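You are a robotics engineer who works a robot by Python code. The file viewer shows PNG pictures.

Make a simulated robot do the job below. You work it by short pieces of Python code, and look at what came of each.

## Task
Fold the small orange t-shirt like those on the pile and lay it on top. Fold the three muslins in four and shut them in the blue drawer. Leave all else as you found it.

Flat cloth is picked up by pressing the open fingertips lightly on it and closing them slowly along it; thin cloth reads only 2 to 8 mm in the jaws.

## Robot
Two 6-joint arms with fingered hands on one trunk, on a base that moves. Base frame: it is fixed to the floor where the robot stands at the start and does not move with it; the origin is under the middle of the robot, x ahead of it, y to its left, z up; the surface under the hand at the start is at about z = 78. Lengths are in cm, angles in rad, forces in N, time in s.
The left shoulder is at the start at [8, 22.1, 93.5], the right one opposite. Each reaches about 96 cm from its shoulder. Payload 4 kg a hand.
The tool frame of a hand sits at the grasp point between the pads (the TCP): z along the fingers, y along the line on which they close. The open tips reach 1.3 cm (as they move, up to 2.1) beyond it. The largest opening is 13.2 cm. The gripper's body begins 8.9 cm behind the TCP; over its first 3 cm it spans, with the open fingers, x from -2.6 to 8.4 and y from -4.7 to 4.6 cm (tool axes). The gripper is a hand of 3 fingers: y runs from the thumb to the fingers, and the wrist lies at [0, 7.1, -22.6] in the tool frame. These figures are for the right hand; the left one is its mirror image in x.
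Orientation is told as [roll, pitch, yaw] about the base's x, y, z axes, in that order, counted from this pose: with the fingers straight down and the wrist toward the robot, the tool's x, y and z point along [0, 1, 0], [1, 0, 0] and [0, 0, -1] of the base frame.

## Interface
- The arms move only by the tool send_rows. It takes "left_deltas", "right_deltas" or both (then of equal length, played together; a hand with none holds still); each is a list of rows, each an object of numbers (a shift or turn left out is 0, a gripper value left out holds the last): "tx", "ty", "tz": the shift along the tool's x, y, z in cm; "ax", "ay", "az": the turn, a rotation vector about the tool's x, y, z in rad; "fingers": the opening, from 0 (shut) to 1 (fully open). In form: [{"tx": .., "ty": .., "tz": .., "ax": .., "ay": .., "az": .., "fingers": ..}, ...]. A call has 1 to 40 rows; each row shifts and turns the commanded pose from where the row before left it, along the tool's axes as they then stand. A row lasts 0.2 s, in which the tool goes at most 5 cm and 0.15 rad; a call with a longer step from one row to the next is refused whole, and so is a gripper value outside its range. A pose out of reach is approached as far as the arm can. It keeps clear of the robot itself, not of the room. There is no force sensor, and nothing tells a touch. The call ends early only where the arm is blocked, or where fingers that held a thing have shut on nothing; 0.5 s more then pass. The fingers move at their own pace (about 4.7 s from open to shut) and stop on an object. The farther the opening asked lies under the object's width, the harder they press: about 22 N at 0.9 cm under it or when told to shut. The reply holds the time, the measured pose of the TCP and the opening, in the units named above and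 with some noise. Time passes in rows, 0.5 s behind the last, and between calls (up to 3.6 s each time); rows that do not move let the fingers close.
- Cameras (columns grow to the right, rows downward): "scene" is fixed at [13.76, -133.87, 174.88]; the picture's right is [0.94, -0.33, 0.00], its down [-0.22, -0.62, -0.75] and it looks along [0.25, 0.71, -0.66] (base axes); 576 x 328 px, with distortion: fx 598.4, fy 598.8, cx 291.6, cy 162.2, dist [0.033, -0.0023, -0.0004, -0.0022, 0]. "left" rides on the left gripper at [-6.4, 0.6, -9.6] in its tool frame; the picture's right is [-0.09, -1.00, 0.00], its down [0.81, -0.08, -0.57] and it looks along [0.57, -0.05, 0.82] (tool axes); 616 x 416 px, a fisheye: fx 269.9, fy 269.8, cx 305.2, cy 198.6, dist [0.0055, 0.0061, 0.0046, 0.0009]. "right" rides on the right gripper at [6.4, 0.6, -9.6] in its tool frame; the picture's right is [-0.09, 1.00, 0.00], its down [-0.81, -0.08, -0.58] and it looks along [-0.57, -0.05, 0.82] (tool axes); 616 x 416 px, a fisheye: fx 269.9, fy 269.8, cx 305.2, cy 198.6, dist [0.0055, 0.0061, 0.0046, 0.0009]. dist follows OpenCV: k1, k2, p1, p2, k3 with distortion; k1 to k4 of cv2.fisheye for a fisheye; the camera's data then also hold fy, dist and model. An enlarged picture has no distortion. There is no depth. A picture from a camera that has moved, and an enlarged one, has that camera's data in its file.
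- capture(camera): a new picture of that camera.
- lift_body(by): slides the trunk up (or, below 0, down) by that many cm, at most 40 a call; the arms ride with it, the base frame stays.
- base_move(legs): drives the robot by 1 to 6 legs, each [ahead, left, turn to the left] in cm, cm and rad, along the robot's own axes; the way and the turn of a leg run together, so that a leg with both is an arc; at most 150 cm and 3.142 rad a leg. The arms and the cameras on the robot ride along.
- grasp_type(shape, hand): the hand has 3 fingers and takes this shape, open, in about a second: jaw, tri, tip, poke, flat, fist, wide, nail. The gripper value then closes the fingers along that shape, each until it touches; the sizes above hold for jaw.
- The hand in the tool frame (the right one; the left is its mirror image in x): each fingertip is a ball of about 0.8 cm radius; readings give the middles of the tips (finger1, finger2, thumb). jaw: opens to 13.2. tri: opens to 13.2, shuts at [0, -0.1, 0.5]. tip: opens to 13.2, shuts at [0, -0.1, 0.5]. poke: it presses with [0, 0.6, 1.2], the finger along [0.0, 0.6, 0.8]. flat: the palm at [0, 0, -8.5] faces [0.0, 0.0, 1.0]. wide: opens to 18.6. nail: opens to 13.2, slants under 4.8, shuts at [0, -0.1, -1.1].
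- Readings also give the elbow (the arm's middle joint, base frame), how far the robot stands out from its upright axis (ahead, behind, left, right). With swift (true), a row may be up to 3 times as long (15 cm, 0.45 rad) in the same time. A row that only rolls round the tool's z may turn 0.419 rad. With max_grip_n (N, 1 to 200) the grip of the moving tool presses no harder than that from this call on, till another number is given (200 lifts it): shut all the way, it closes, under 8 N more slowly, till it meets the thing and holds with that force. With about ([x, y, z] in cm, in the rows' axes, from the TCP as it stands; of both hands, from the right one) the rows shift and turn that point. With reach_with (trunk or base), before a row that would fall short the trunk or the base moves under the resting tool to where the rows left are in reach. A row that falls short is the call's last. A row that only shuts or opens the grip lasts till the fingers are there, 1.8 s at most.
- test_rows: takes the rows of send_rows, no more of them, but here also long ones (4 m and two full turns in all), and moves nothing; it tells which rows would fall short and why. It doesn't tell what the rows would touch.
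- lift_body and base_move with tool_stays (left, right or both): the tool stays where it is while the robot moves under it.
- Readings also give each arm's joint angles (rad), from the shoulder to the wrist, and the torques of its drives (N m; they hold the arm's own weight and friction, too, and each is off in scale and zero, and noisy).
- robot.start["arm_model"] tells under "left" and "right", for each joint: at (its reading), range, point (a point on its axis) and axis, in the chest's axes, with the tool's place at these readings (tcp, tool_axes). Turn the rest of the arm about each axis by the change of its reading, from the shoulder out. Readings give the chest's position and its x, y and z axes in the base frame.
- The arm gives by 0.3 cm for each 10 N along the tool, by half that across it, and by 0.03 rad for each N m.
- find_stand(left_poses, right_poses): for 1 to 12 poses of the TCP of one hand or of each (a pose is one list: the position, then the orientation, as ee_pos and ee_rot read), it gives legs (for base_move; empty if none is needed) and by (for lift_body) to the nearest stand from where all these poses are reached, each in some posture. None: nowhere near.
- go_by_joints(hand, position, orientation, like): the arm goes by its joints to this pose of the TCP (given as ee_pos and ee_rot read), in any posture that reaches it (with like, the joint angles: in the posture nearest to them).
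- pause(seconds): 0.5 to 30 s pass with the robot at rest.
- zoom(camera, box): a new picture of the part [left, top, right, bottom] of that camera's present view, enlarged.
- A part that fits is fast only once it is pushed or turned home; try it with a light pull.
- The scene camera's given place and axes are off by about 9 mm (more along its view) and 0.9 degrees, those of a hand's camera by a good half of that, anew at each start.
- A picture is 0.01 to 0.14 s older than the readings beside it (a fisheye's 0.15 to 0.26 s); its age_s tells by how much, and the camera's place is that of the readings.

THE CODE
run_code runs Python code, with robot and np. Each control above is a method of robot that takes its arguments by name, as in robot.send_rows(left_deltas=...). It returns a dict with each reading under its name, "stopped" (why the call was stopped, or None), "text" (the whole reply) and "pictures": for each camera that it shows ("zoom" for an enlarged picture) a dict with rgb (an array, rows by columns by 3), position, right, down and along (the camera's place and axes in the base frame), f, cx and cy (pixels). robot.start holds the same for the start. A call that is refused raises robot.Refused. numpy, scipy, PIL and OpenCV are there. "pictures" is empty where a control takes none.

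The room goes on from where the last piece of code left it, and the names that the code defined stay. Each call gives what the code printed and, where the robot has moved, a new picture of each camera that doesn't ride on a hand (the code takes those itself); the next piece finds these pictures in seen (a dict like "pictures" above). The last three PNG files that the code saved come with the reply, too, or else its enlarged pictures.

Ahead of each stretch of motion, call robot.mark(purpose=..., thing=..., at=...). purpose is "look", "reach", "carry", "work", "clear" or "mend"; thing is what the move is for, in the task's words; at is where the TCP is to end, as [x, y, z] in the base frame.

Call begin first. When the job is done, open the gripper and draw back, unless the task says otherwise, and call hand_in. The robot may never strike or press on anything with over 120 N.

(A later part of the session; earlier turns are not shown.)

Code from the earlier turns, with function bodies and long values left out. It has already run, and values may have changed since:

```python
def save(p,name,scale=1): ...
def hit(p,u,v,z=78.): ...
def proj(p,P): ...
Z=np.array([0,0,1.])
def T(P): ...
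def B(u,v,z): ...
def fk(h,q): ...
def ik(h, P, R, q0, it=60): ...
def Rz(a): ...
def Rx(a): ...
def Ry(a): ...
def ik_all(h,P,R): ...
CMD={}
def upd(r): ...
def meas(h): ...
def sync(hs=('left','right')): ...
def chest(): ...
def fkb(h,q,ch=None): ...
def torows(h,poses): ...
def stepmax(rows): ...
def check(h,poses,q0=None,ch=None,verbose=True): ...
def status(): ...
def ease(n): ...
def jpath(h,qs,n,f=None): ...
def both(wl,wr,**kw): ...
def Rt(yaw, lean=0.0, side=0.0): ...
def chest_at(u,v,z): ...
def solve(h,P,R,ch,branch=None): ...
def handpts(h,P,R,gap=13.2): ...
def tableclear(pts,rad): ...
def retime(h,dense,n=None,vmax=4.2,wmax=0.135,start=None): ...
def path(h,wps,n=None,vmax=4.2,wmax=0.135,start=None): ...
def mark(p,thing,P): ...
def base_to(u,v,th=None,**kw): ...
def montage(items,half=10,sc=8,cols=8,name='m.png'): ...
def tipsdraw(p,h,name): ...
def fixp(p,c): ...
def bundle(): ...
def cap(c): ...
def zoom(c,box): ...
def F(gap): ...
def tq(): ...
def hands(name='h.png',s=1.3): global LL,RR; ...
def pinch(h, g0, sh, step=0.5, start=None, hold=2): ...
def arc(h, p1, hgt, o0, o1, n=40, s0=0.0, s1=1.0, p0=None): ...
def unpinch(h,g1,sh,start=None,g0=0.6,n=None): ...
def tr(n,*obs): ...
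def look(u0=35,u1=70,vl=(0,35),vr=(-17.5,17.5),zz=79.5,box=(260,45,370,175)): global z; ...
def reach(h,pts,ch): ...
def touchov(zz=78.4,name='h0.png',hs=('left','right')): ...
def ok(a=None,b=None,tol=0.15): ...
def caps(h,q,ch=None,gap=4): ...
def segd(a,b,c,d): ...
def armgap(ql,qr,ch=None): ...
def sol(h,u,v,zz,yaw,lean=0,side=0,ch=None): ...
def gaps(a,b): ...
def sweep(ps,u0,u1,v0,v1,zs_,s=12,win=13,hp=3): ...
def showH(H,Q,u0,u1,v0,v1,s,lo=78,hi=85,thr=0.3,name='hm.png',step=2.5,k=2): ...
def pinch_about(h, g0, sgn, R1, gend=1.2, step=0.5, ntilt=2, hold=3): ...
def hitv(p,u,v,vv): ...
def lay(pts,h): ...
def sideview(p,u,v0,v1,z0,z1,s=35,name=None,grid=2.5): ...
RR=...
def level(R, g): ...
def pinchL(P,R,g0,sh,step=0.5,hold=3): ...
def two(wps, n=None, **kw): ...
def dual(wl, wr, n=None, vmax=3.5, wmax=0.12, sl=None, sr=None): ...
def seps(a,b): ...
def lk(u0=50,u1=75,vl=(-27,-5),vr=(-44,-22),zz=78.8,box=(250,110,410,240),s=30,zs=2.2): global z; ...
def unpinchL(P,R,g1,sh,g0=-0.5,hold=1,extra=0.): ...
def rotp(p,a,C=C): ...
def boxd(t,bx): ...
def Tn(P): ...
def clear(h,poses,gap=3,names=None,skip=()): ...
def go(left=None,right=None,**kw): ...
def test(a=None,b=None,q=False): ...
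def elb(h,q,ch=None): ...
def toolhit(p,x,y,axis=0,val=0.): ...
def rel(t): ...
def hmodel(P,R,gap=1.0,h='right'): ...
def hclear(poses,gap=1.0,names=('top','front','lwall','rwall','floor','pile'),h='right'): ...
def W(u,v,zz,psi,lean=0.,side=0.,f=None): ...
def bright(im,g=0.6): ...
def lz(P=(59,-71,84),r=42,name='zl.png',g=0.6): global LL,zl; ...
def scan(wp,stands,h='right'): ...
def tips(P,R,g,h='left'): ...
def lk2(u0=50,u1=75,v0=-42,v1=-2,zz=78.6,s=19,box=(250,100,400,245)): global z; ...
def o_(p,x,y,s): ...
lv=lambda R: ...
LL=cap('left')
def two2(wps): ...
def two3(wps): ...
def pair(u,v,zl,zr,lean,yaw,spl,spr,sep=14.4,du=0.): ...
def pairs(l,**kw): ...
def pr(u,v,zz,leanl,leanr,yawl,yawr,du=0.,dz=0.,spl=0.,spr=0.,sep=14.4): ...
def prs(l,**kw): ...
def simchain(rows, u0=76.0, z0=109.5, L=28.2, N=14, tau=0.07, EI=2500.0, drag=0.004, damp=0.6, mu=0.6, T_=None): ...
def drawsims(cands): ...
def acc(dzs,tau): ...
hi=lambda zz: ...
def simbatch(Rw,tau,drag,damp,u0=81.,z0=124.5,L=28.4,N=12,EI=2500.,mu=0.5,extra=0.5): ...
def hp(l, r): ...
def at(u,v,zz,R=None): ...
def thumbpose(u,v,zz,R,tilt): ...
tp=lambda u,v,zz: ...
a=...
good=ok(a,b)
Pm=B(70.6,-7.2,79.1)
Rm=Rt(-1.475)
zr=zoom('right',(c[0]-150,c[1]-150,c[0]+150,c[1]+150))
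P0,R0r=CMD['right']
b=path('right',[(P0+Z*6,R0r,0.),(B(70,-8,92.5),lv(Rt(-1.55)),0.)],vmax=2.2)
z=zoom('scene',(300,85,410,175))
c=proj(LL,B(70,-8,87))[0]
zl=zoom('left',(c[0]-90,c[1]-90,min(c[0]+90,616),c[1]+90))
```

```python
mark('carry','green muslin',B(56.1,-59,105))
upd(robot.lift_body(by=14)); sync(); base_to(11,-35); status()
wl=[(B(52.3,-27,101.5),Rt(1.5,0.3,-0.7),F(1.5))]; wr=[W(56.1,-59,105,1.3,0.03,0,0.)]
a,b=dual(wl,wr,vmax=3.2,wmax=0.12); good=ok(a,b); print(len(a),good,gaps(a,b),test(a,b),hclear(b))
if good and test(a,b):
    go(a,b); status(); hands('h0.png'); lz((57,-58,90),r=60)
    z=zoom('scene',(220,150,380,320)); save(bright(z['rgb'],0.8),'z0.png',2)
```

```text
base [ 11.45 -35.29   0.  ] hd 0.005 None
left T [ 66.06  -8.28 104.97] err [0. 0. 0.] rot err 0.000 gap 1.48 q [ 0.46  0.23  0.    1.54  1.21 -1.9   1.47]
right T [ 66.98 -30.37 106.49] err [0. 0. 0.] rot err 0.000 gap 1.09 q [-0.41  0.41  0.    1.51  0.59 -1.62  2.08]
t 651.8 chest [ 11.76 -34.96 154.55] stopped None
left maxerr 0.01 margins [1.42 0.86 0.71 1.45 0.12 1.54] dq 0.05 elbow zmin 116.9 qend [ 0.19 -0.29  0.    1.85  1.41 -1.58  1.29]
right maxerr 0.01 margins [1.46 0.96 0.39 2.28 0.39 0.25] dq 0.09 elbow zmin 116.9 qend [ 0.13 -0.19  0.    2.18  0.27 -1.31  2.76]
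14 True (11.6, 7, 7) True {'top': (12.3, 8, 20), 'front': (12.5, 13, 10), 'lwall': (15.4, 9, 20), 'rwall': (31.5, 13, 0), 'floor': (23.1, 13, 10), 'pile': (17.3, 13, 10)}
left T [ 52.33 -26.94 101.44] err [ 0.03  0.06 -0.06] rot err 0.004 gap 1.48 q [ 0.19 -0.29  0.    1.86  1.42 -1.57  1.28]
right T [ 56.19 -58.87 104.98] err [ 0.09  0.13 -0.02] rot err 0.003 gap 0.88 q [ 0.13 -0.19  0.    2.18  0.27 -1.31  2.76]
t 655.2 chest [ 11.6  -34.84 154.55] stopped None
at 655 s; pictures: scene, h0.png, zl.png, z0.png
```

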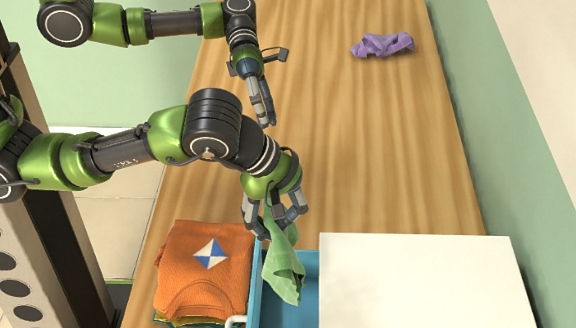

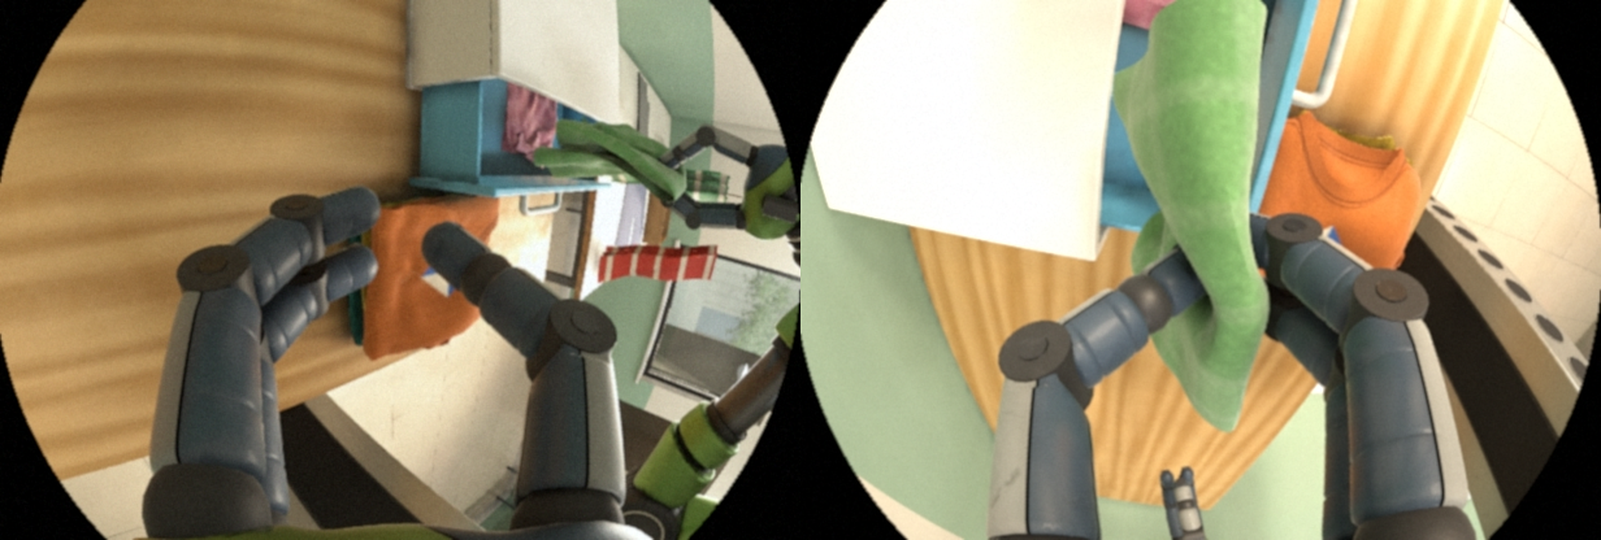

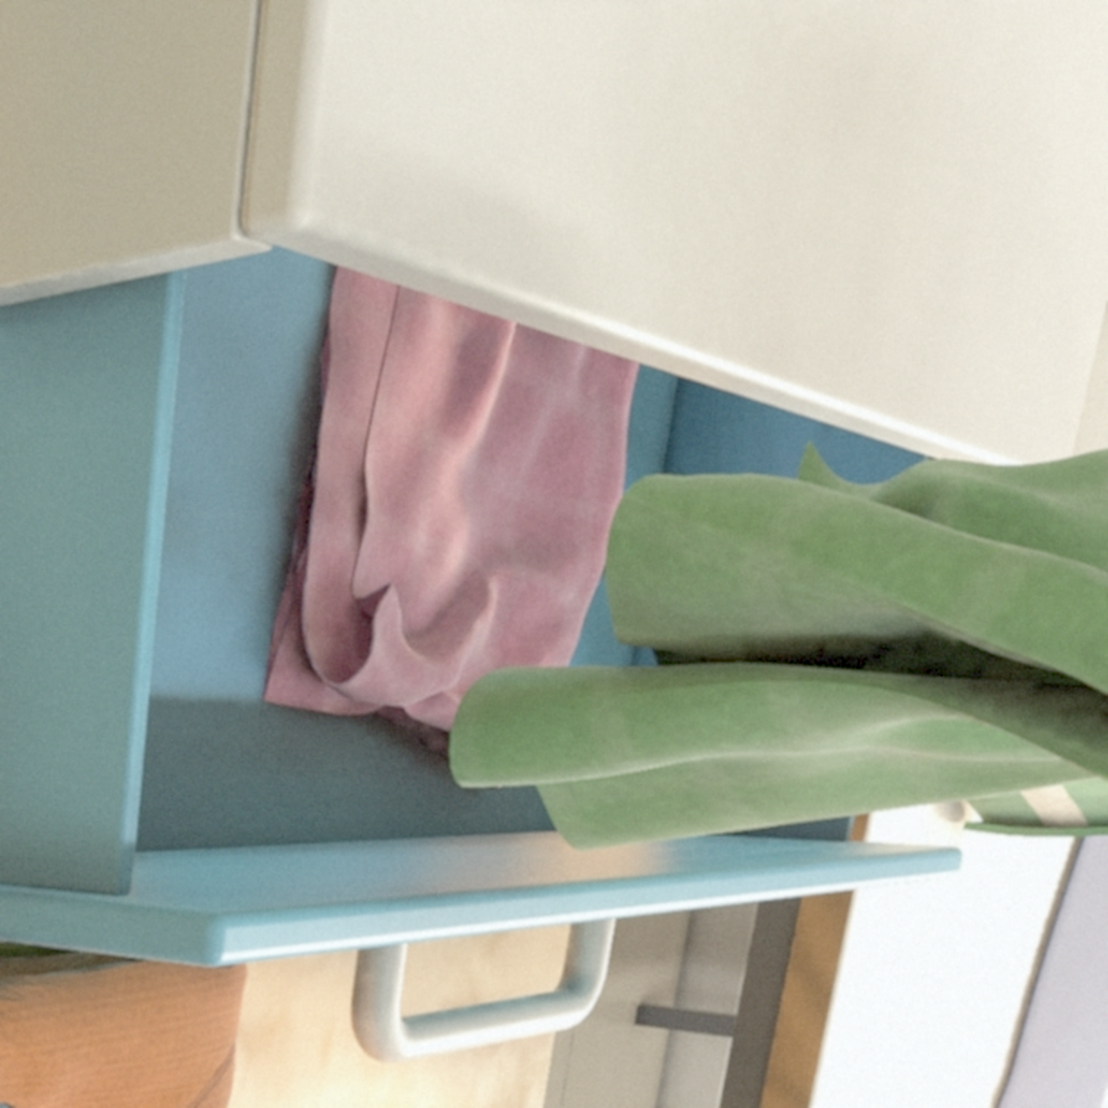

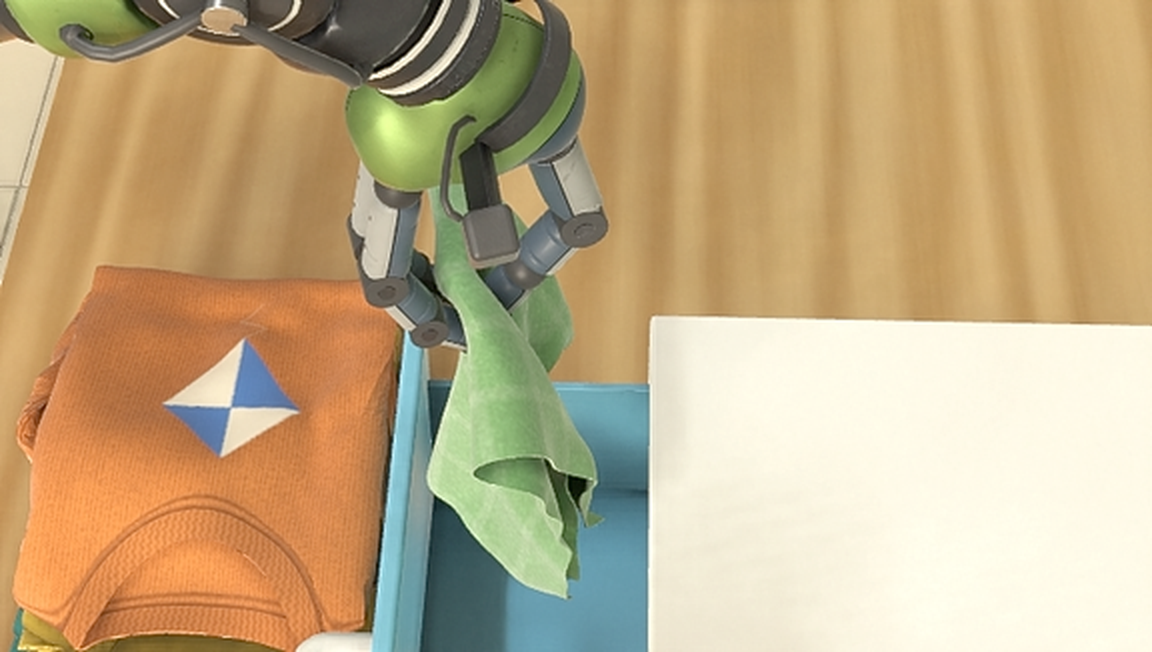

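```python
tr('case corner',o_(zl,305,222,1.8),o_(RR,1094-801,260,1.3))
print(T(hit(zl,*o_(zl,222,945,1.8)[1:],91.2)),T(hit(zl,*o_(zl,265,700,1.8)[1:],80.6)),T(hit(zl,*o_(zl,335,268,1.8)[1:],81.5)))
w1=[W(56.0,-58.8,99.8,1.3,0,0,0.),W(56.3,-57.3,96.3,.92,0,0,0.),W(57.4,-55.6,94,.45,0,0,0.),W(59.4,-54.2,92.8,0,0,.25,0.)]
w2=[W(59.5,-56.5,90.7,0,0,.48,0.),W(59.8,-59.6,88.3,0,.07,.55,0.),W(60.3,-62.6,86,0,.22,.54,0.),W(61.3,-65,84.4,0,.35,.45,0.)]
b=path('right',w1,vmax=2.6,wmax=0.12); b2=path('right',w2,vmax=2.0,start=b[-1][:2])
print(len(b),len(b2),ok(None,b+b2),test(None,b+b2),gaps([CMD['left']]*len(b+b2),b+b2)); print(hclear(b)); print(hclear(b2)); print(clear('right',b+b2,names=['top','front','pile'],skip=()))
```

```text
case corner [ 63.2  -48.11  91.63] [0.14 0.14]
[ 51.56 -48.23  91.2 ] [ 55.89 -65.59  80.6 ] [ 66.38 -65.51  81.5 ]
right maxerr 0.01 margins [1.26 0.95 0.41 1.76 0.17 0.25] dq 0.16 elbow zmin 116.9 qend [ 0.61  0.24  0.    0.86  1.09 -1.67  0.68]
16 10 True True (20.7, 8, 7)
{'top': (1.5, 15, 0), 'front': (3.1, 9, 10), 'lwall': (4.1, 15, 20), 'rwall': (26.1, 15, 40), 'floor': (10.6, 15, 0), 'pile': (7.3, 10, 10)}
{'top': (1.3, 4, 5), 'front': (1.3, 9, 58), 'lwall': (4.1, 0, 20), 'rwall': (7.6, 9, 40), 'floor': (1.6, 9, 10), 'pile': (6.5, 4, 10)}
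{'top': (1.1, 25, 4), 'front': (1.6, 25, 3), 'pile': (6.6, 20, 6)}
at 655 s; pictures: scene
```

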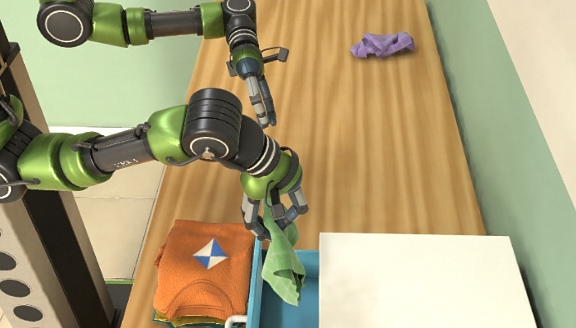

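```python
mark('carry','green muslin',b[-1][0]); go(None,b); status(); hands('h0.png'); lz((58,-55,87),r=60)
z=zoom('scene',(220,190,380,328)); save(bright(z['rgb'],0.8),'z0.png',2)
```

```text
left T [ 52.3  -26.95 101.47] err [-0.    0.05 -0.03] rot err 0.004 gap 1.48 q [ 0.19 -0.29  0.    1.86  1.42 -1.57  1.28]
right T [ 59.44 -54.03  92.83] err [0.04 0.17 0.03] rot err 0.004 gap 0.88 q [ 0.23  0.08  0.    1.47  0.93 -1.75  1.42]
t 659.2 chest [ 11.64 -34.85 154.55] stopped None
at 659 s; pictures: scene, h0.png, zl.png, z0.png
```

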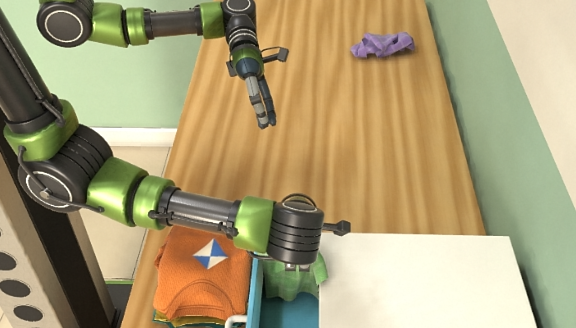

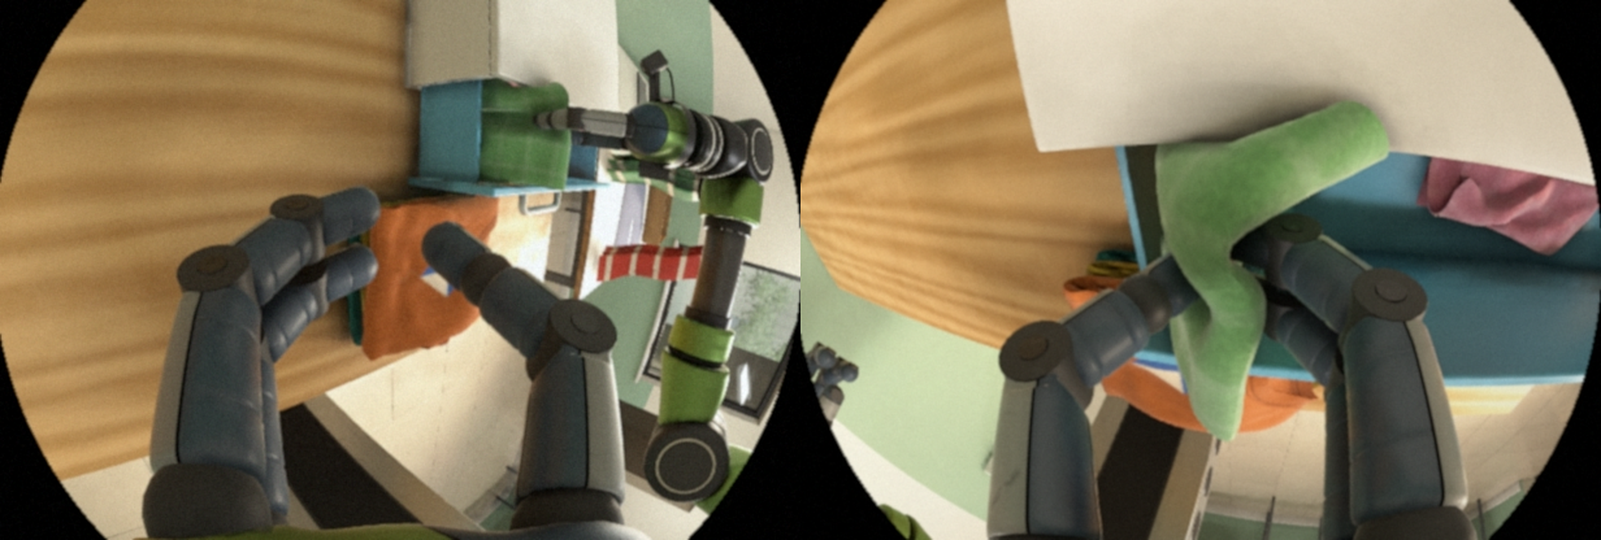

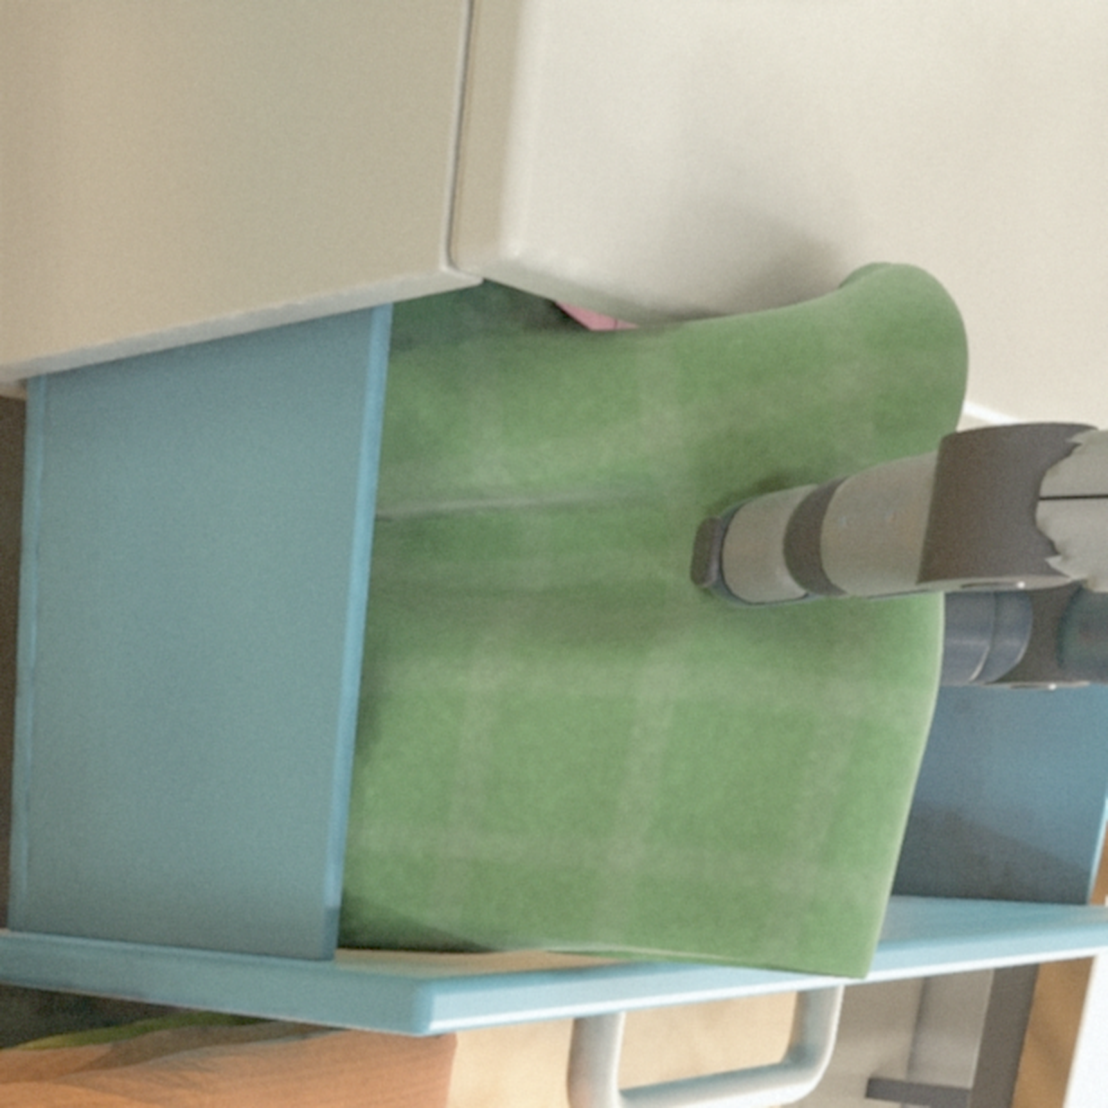

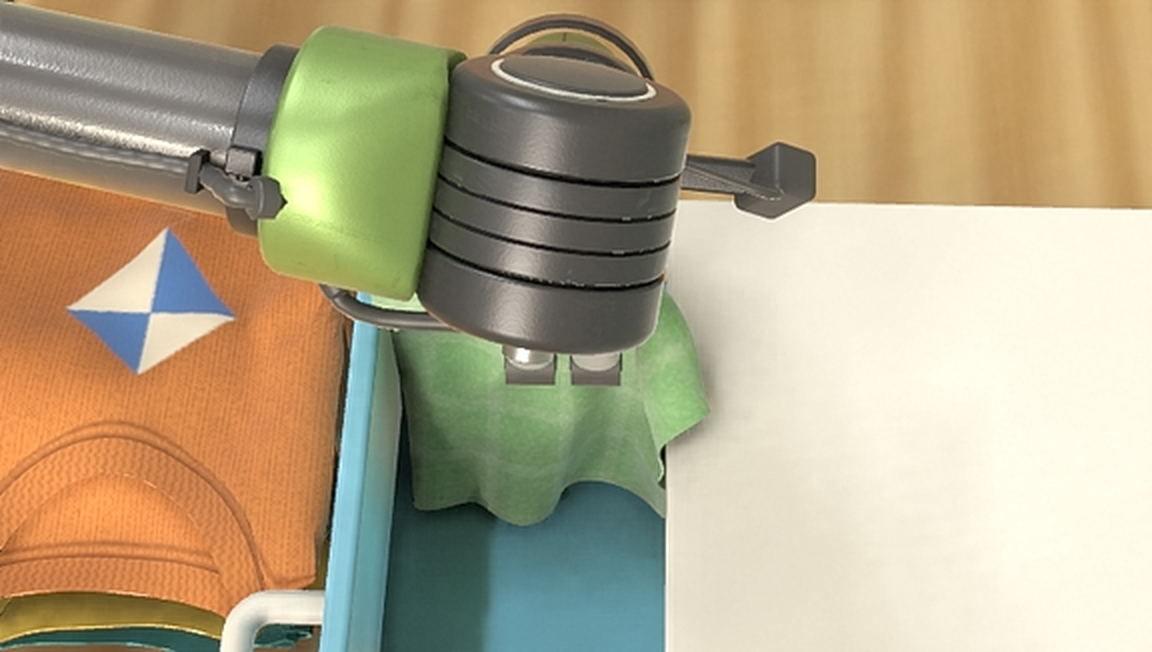

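```python
b=path('right',w2[:2]+[W(60.1,-61.5,86.8,0,.17,.545,0.)],vmax=1.8)
print(ok(None,b),hclear(b)); mark('carry','green muslin',b[-1][0]); go(None,b); status(); hands('h0.png'); lz((58,-58,85),r=60)
z=zoom('scene',(220,190,380,328)); save(bright(z['rgb'],0.8),'z0.png',2)
```

```text
right maxerr 0.01 margins [1.33 1.25 0.87 1.76 0.17 1.62] dq 0.16 elbow zmin 117.6 qend [ 0.54  0.26  0.    0.9   1.11 -1.79  0.89]
True {'top': (1.3, 4, 5), 'front': (4.2, 7, 58), 'lwall': (4.1, 0, 20), 'rwall': (9.9, 7, 40), 'floor': (4.1, 7, 10), 'pile': (6.5, 4, 10)}
left T [ 52.31 -26.98 101.47] err [ 0.01  0.02 -0.03] rot err 0.004 gap 1.48 q [ 0.19 -0.29  0.    1.86  1.42 -1.57  1.28]
right T [ 60.15 -61.4   86.83] err [0.05 0.1  0.03] rot err 0.002 gap 0.88 q [ 0.54  0.24  0.    0.93  1.11 -1.79  0.9 ]
t 661.4 chest [ 11.64 -34.9  154.55] stopped None
at 661 s; pictures: scene, h0.png, zl.png, z0.png
```

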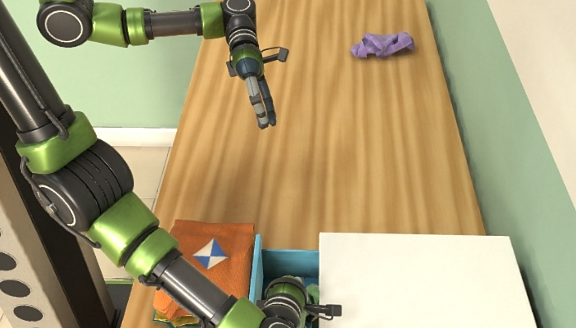

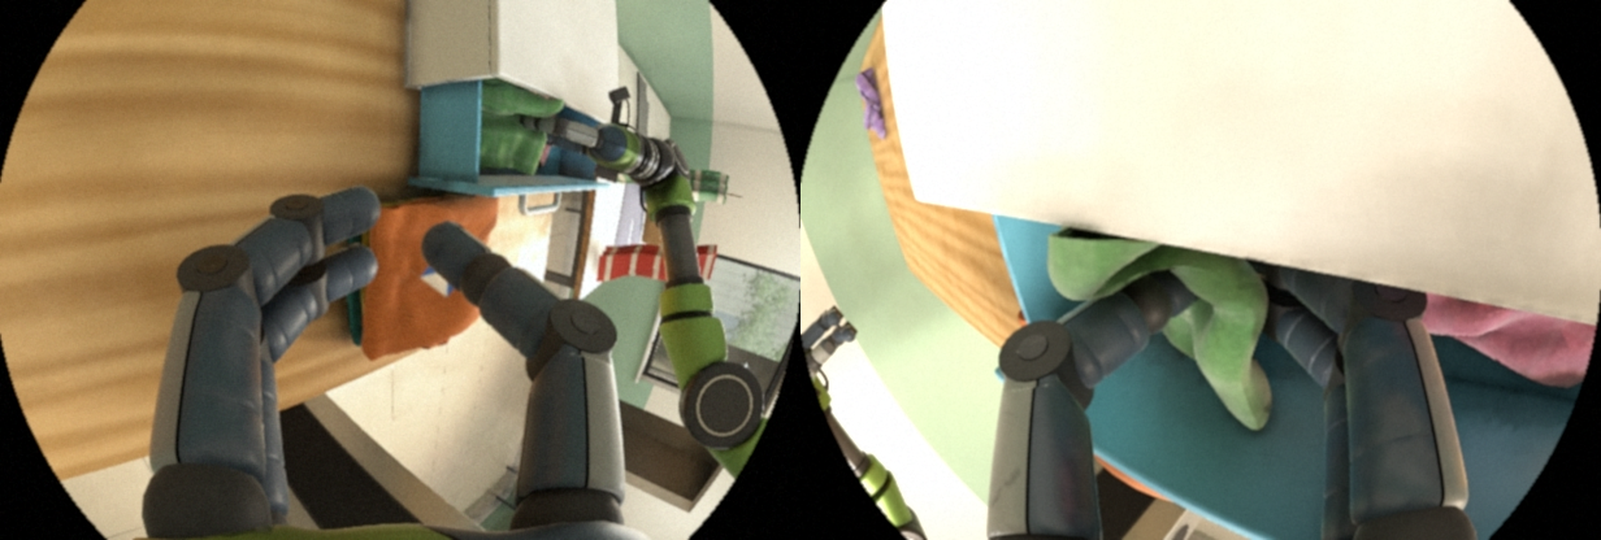

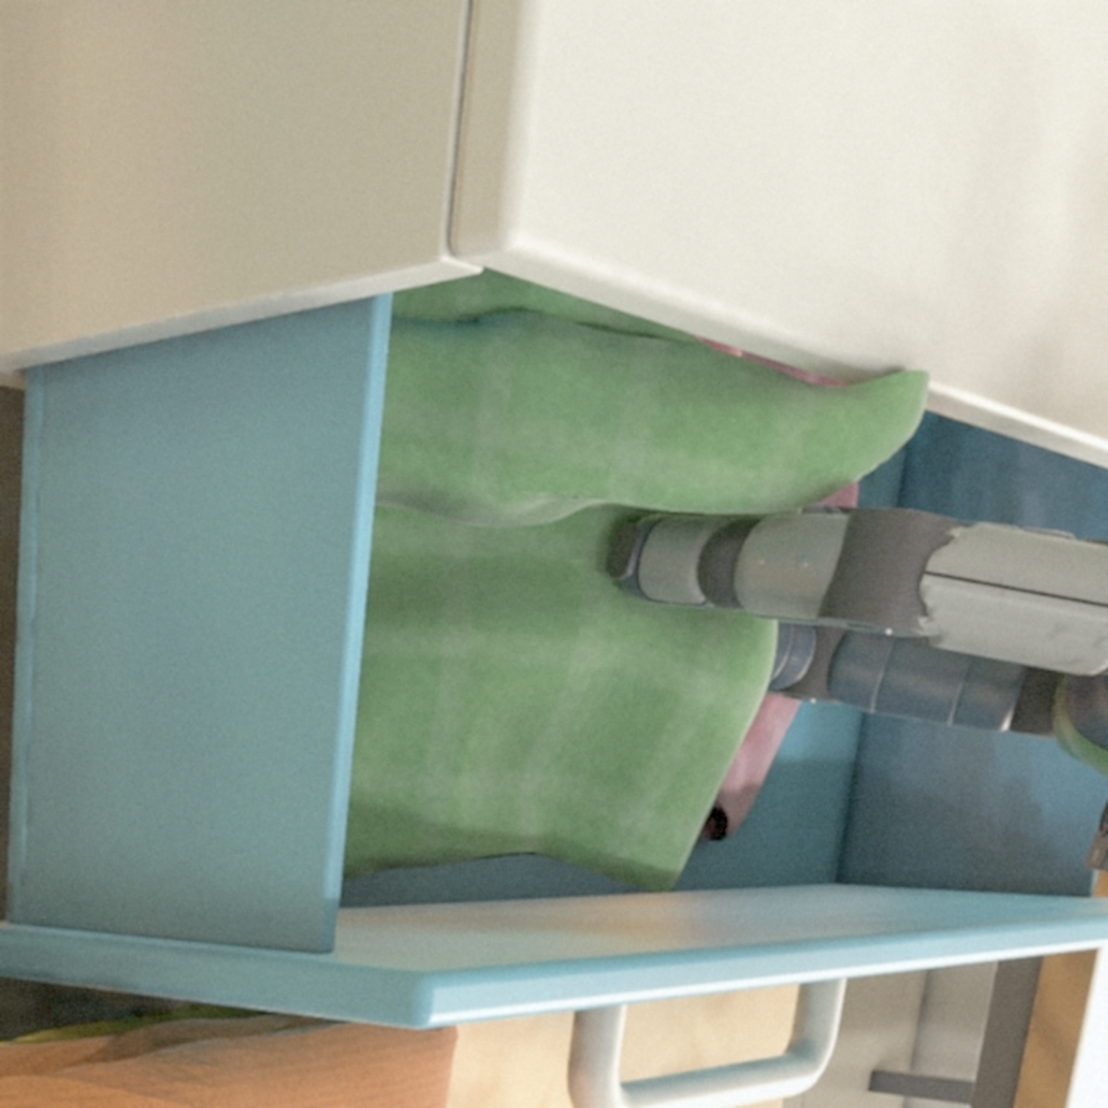

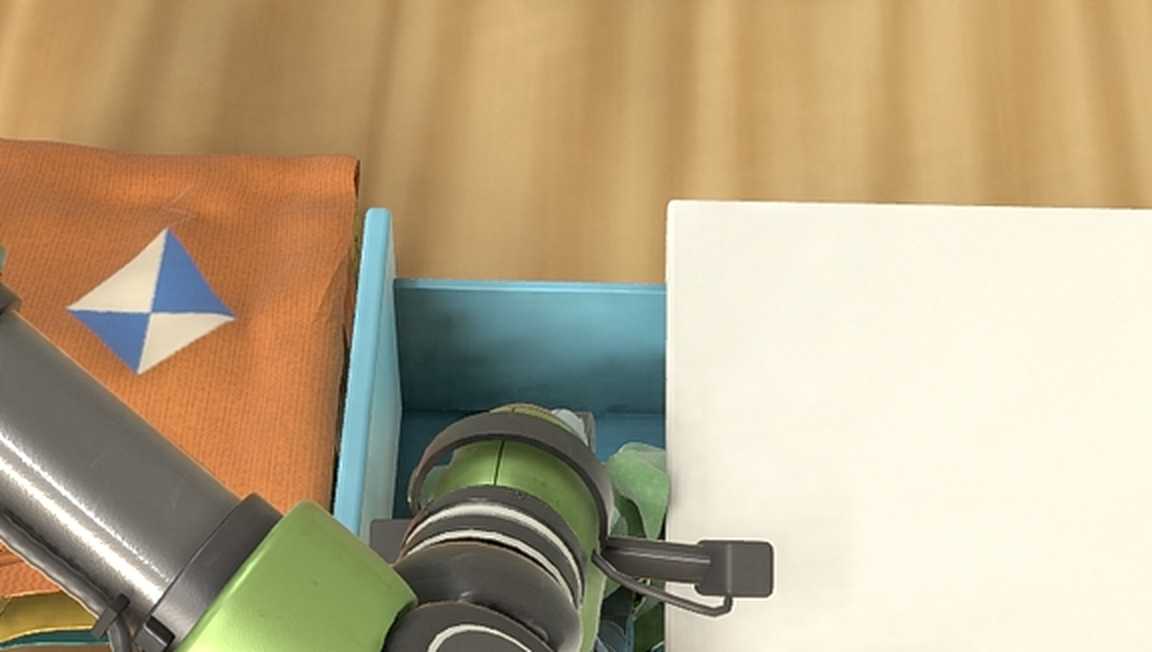

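```python
b=path('right',[W(60.1,-63.3,85.3,0,.26,.52,0.),W(60.7,-65.2,83.8,0,.34,.46,0.)],vmax=1.4)
print(ok(None,b),hclear(b),clear('right',b,names=['top','front']))
mark('carry','green muslin',b[-1][0]); go(None,b); status(); hands('h0.png'); lz((59,-62,84),r=50)
z=zoom('scene',(240,230,360,328)); save(bright(z['rgb'],0.8),'z0.png',2)
```

```text
right maxerr 0.02 margins [1.25 1.4  0.79 1.76 0.23 2.14] dq 0.06 elbow zmin 119.2 qend [ 0.62  0.26  0.    0.82  1.08 -1.67  0.66]
True {'top': (0.7, 4, 44), 'front': (0.5, 4, 58), 'lwall': (9.6, 0, 22), 'rwall': (6.8, 4, 40), 'floor': (1.0, 4, 10), 'pile': (6.8, 0, 10)} {'top': (0.5, 4, 4), 'front': (0.9, 4, 3)}
left T [ 52.32 -26.99 101.47] err [ 0.02  0.01 -0.03] rot err 0.004 gap 1.48 q [ 0.19 -0.29  0.    1.86  1.42 -1.57  1.28]
right T [ 60.79 -65.11  83.78] err [ 0.09  0.09 -0.02] rot err 0.003 gap 0.88 q [ 0.62  0.25  0.    0.83  1.09 -1.68  0.67]
t 662.9 chest [ 11.66 -34.91 154.55] stopped None
at 663 s; pictures: scene, h0.png, zl.png, z0.png
```

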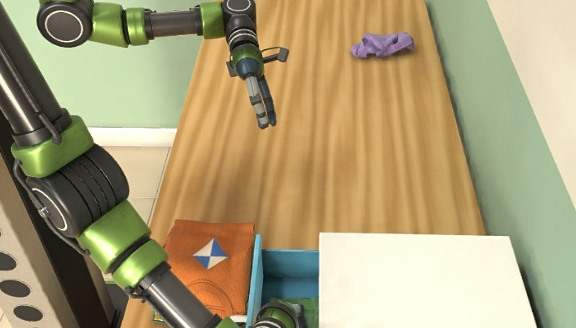

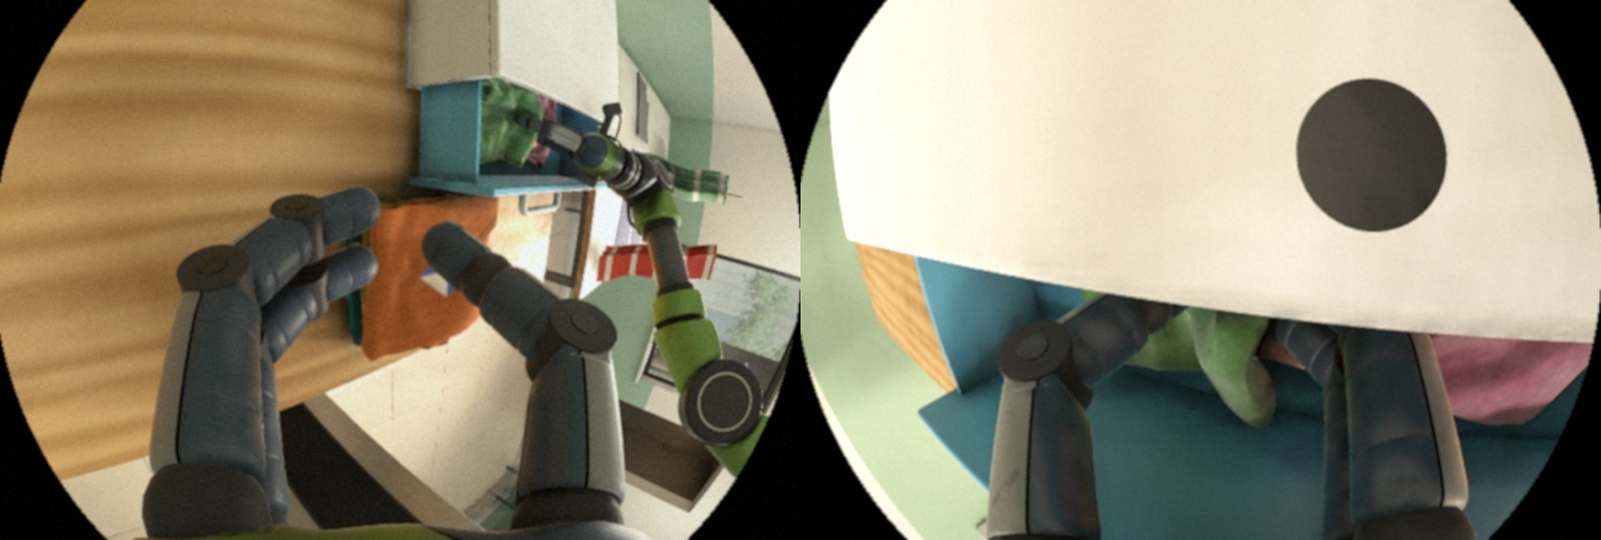

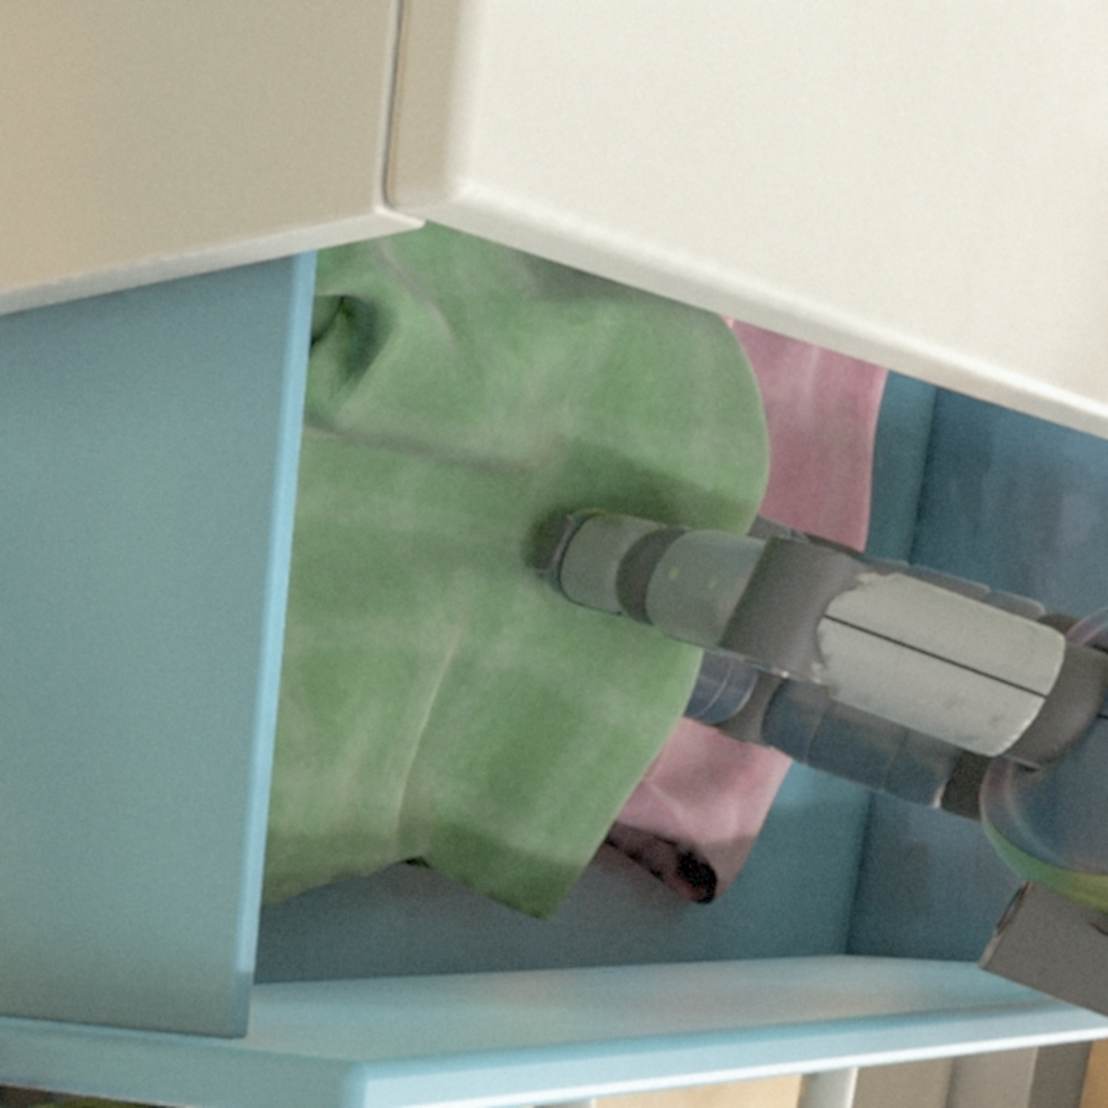

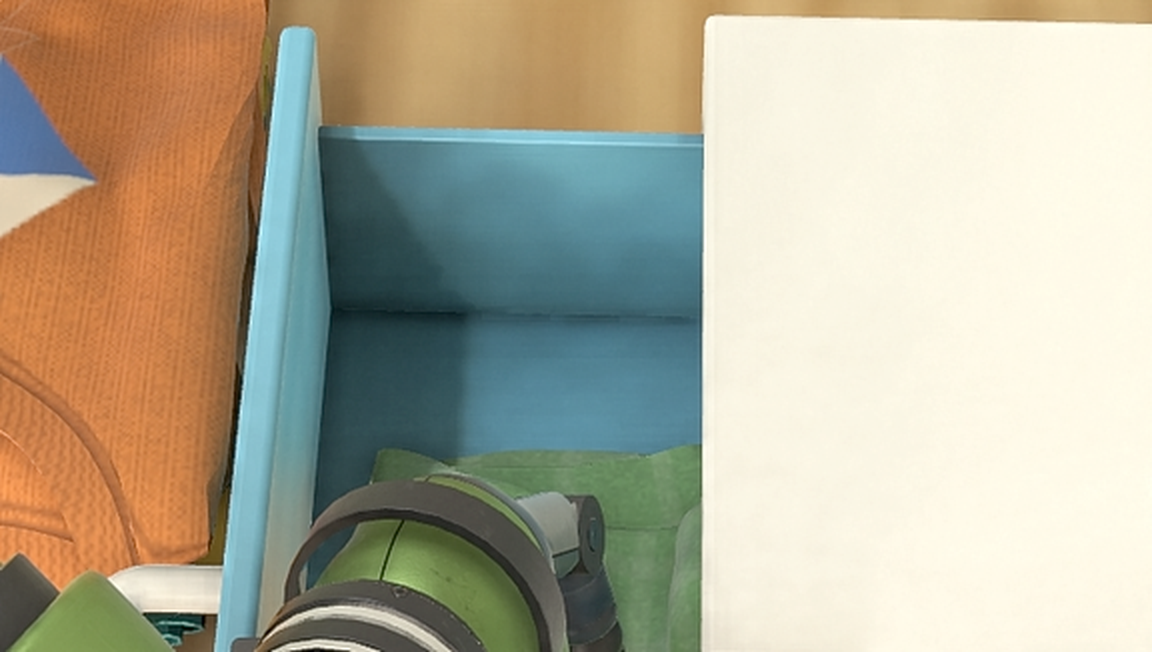

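```python
g=F(4.5)
b=path('right',[W(61,-65.8,84.9,0,.35,.44,g),W(61.2,-68.3,85.4,0,.35,.40,g)],n=9)
b2=path('right',[W(60.9,-70.5,86.4,0,.3,.35,g),W(59.6,-71,90,0,.15,.25,g),W(58,-68,95,0,.15,.1,g),W(57,-63,98,0.1,.2,0,g)],vmax=2.6,start=b[-1][:2])
print(len(b2),ok(None,b+b2),test(None,b+b2)); print(hclear(b,3)); print(hclear(b2,4.5),clear('right',b+b2,names=['top','front']))
mark('clear','green muslin',b2[-1][0]); go(None,b+b2); status(); hands('h0.png'); lz((59,-64,84),r=50)
z=zoom('scene',(240,230,360,328)); save(bright(z['rgb'],0.8),'z0.png',2)
```

```text
right maxerr 0.01 margins [1.2  1.07 0.71 1.78 0.11 1.64] dq 0.16 elbow zmin 116.9 qend [ 0.38 -0.08  0.    1.85  0.76 -1.76  1.37]
10 True True
{'top': (0.8, 0, 44), 'front': (0.7, 0, 58), 'lwall': (11.5, 0, 25), 'rwall': (6.9, 0, 40), 'floor': (0.7, 0, 10), 'pile': (7.8, 0, 25)}
{'top': (1.4, 3, 0), 'front': (2.7, 0, 58), 'lwall': (12.6, 9, 20), 'rwall': (8.1, 0, 40), 'floor': (2.1, 0, 10), 'pile': (9.3, 0, 23)} {'top': (0.6, 0, 4), 'front': (1.0, 0, 3)}
left T [ 52.35 -26.95 101.46] err [ 0.05  0.05 -0.04] rot err 0.004 gap 1.48 q [ 0.19 -0.29  0.    1.86  1.42 -1.57  1.28]
right T [ 57.06 -62.9   97.93] err [ 0.06  0.1  -0.07] rot err 0.005 gap 4.56 q [ 0.38 -0.08  0.    1.86  0.75 -1.76  1.37]
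t 667.2 chest [ 11.6  -34.85 154.55] stopped None
at 667 s; pictures: scene, h0.png, zl.png, z0.png
```

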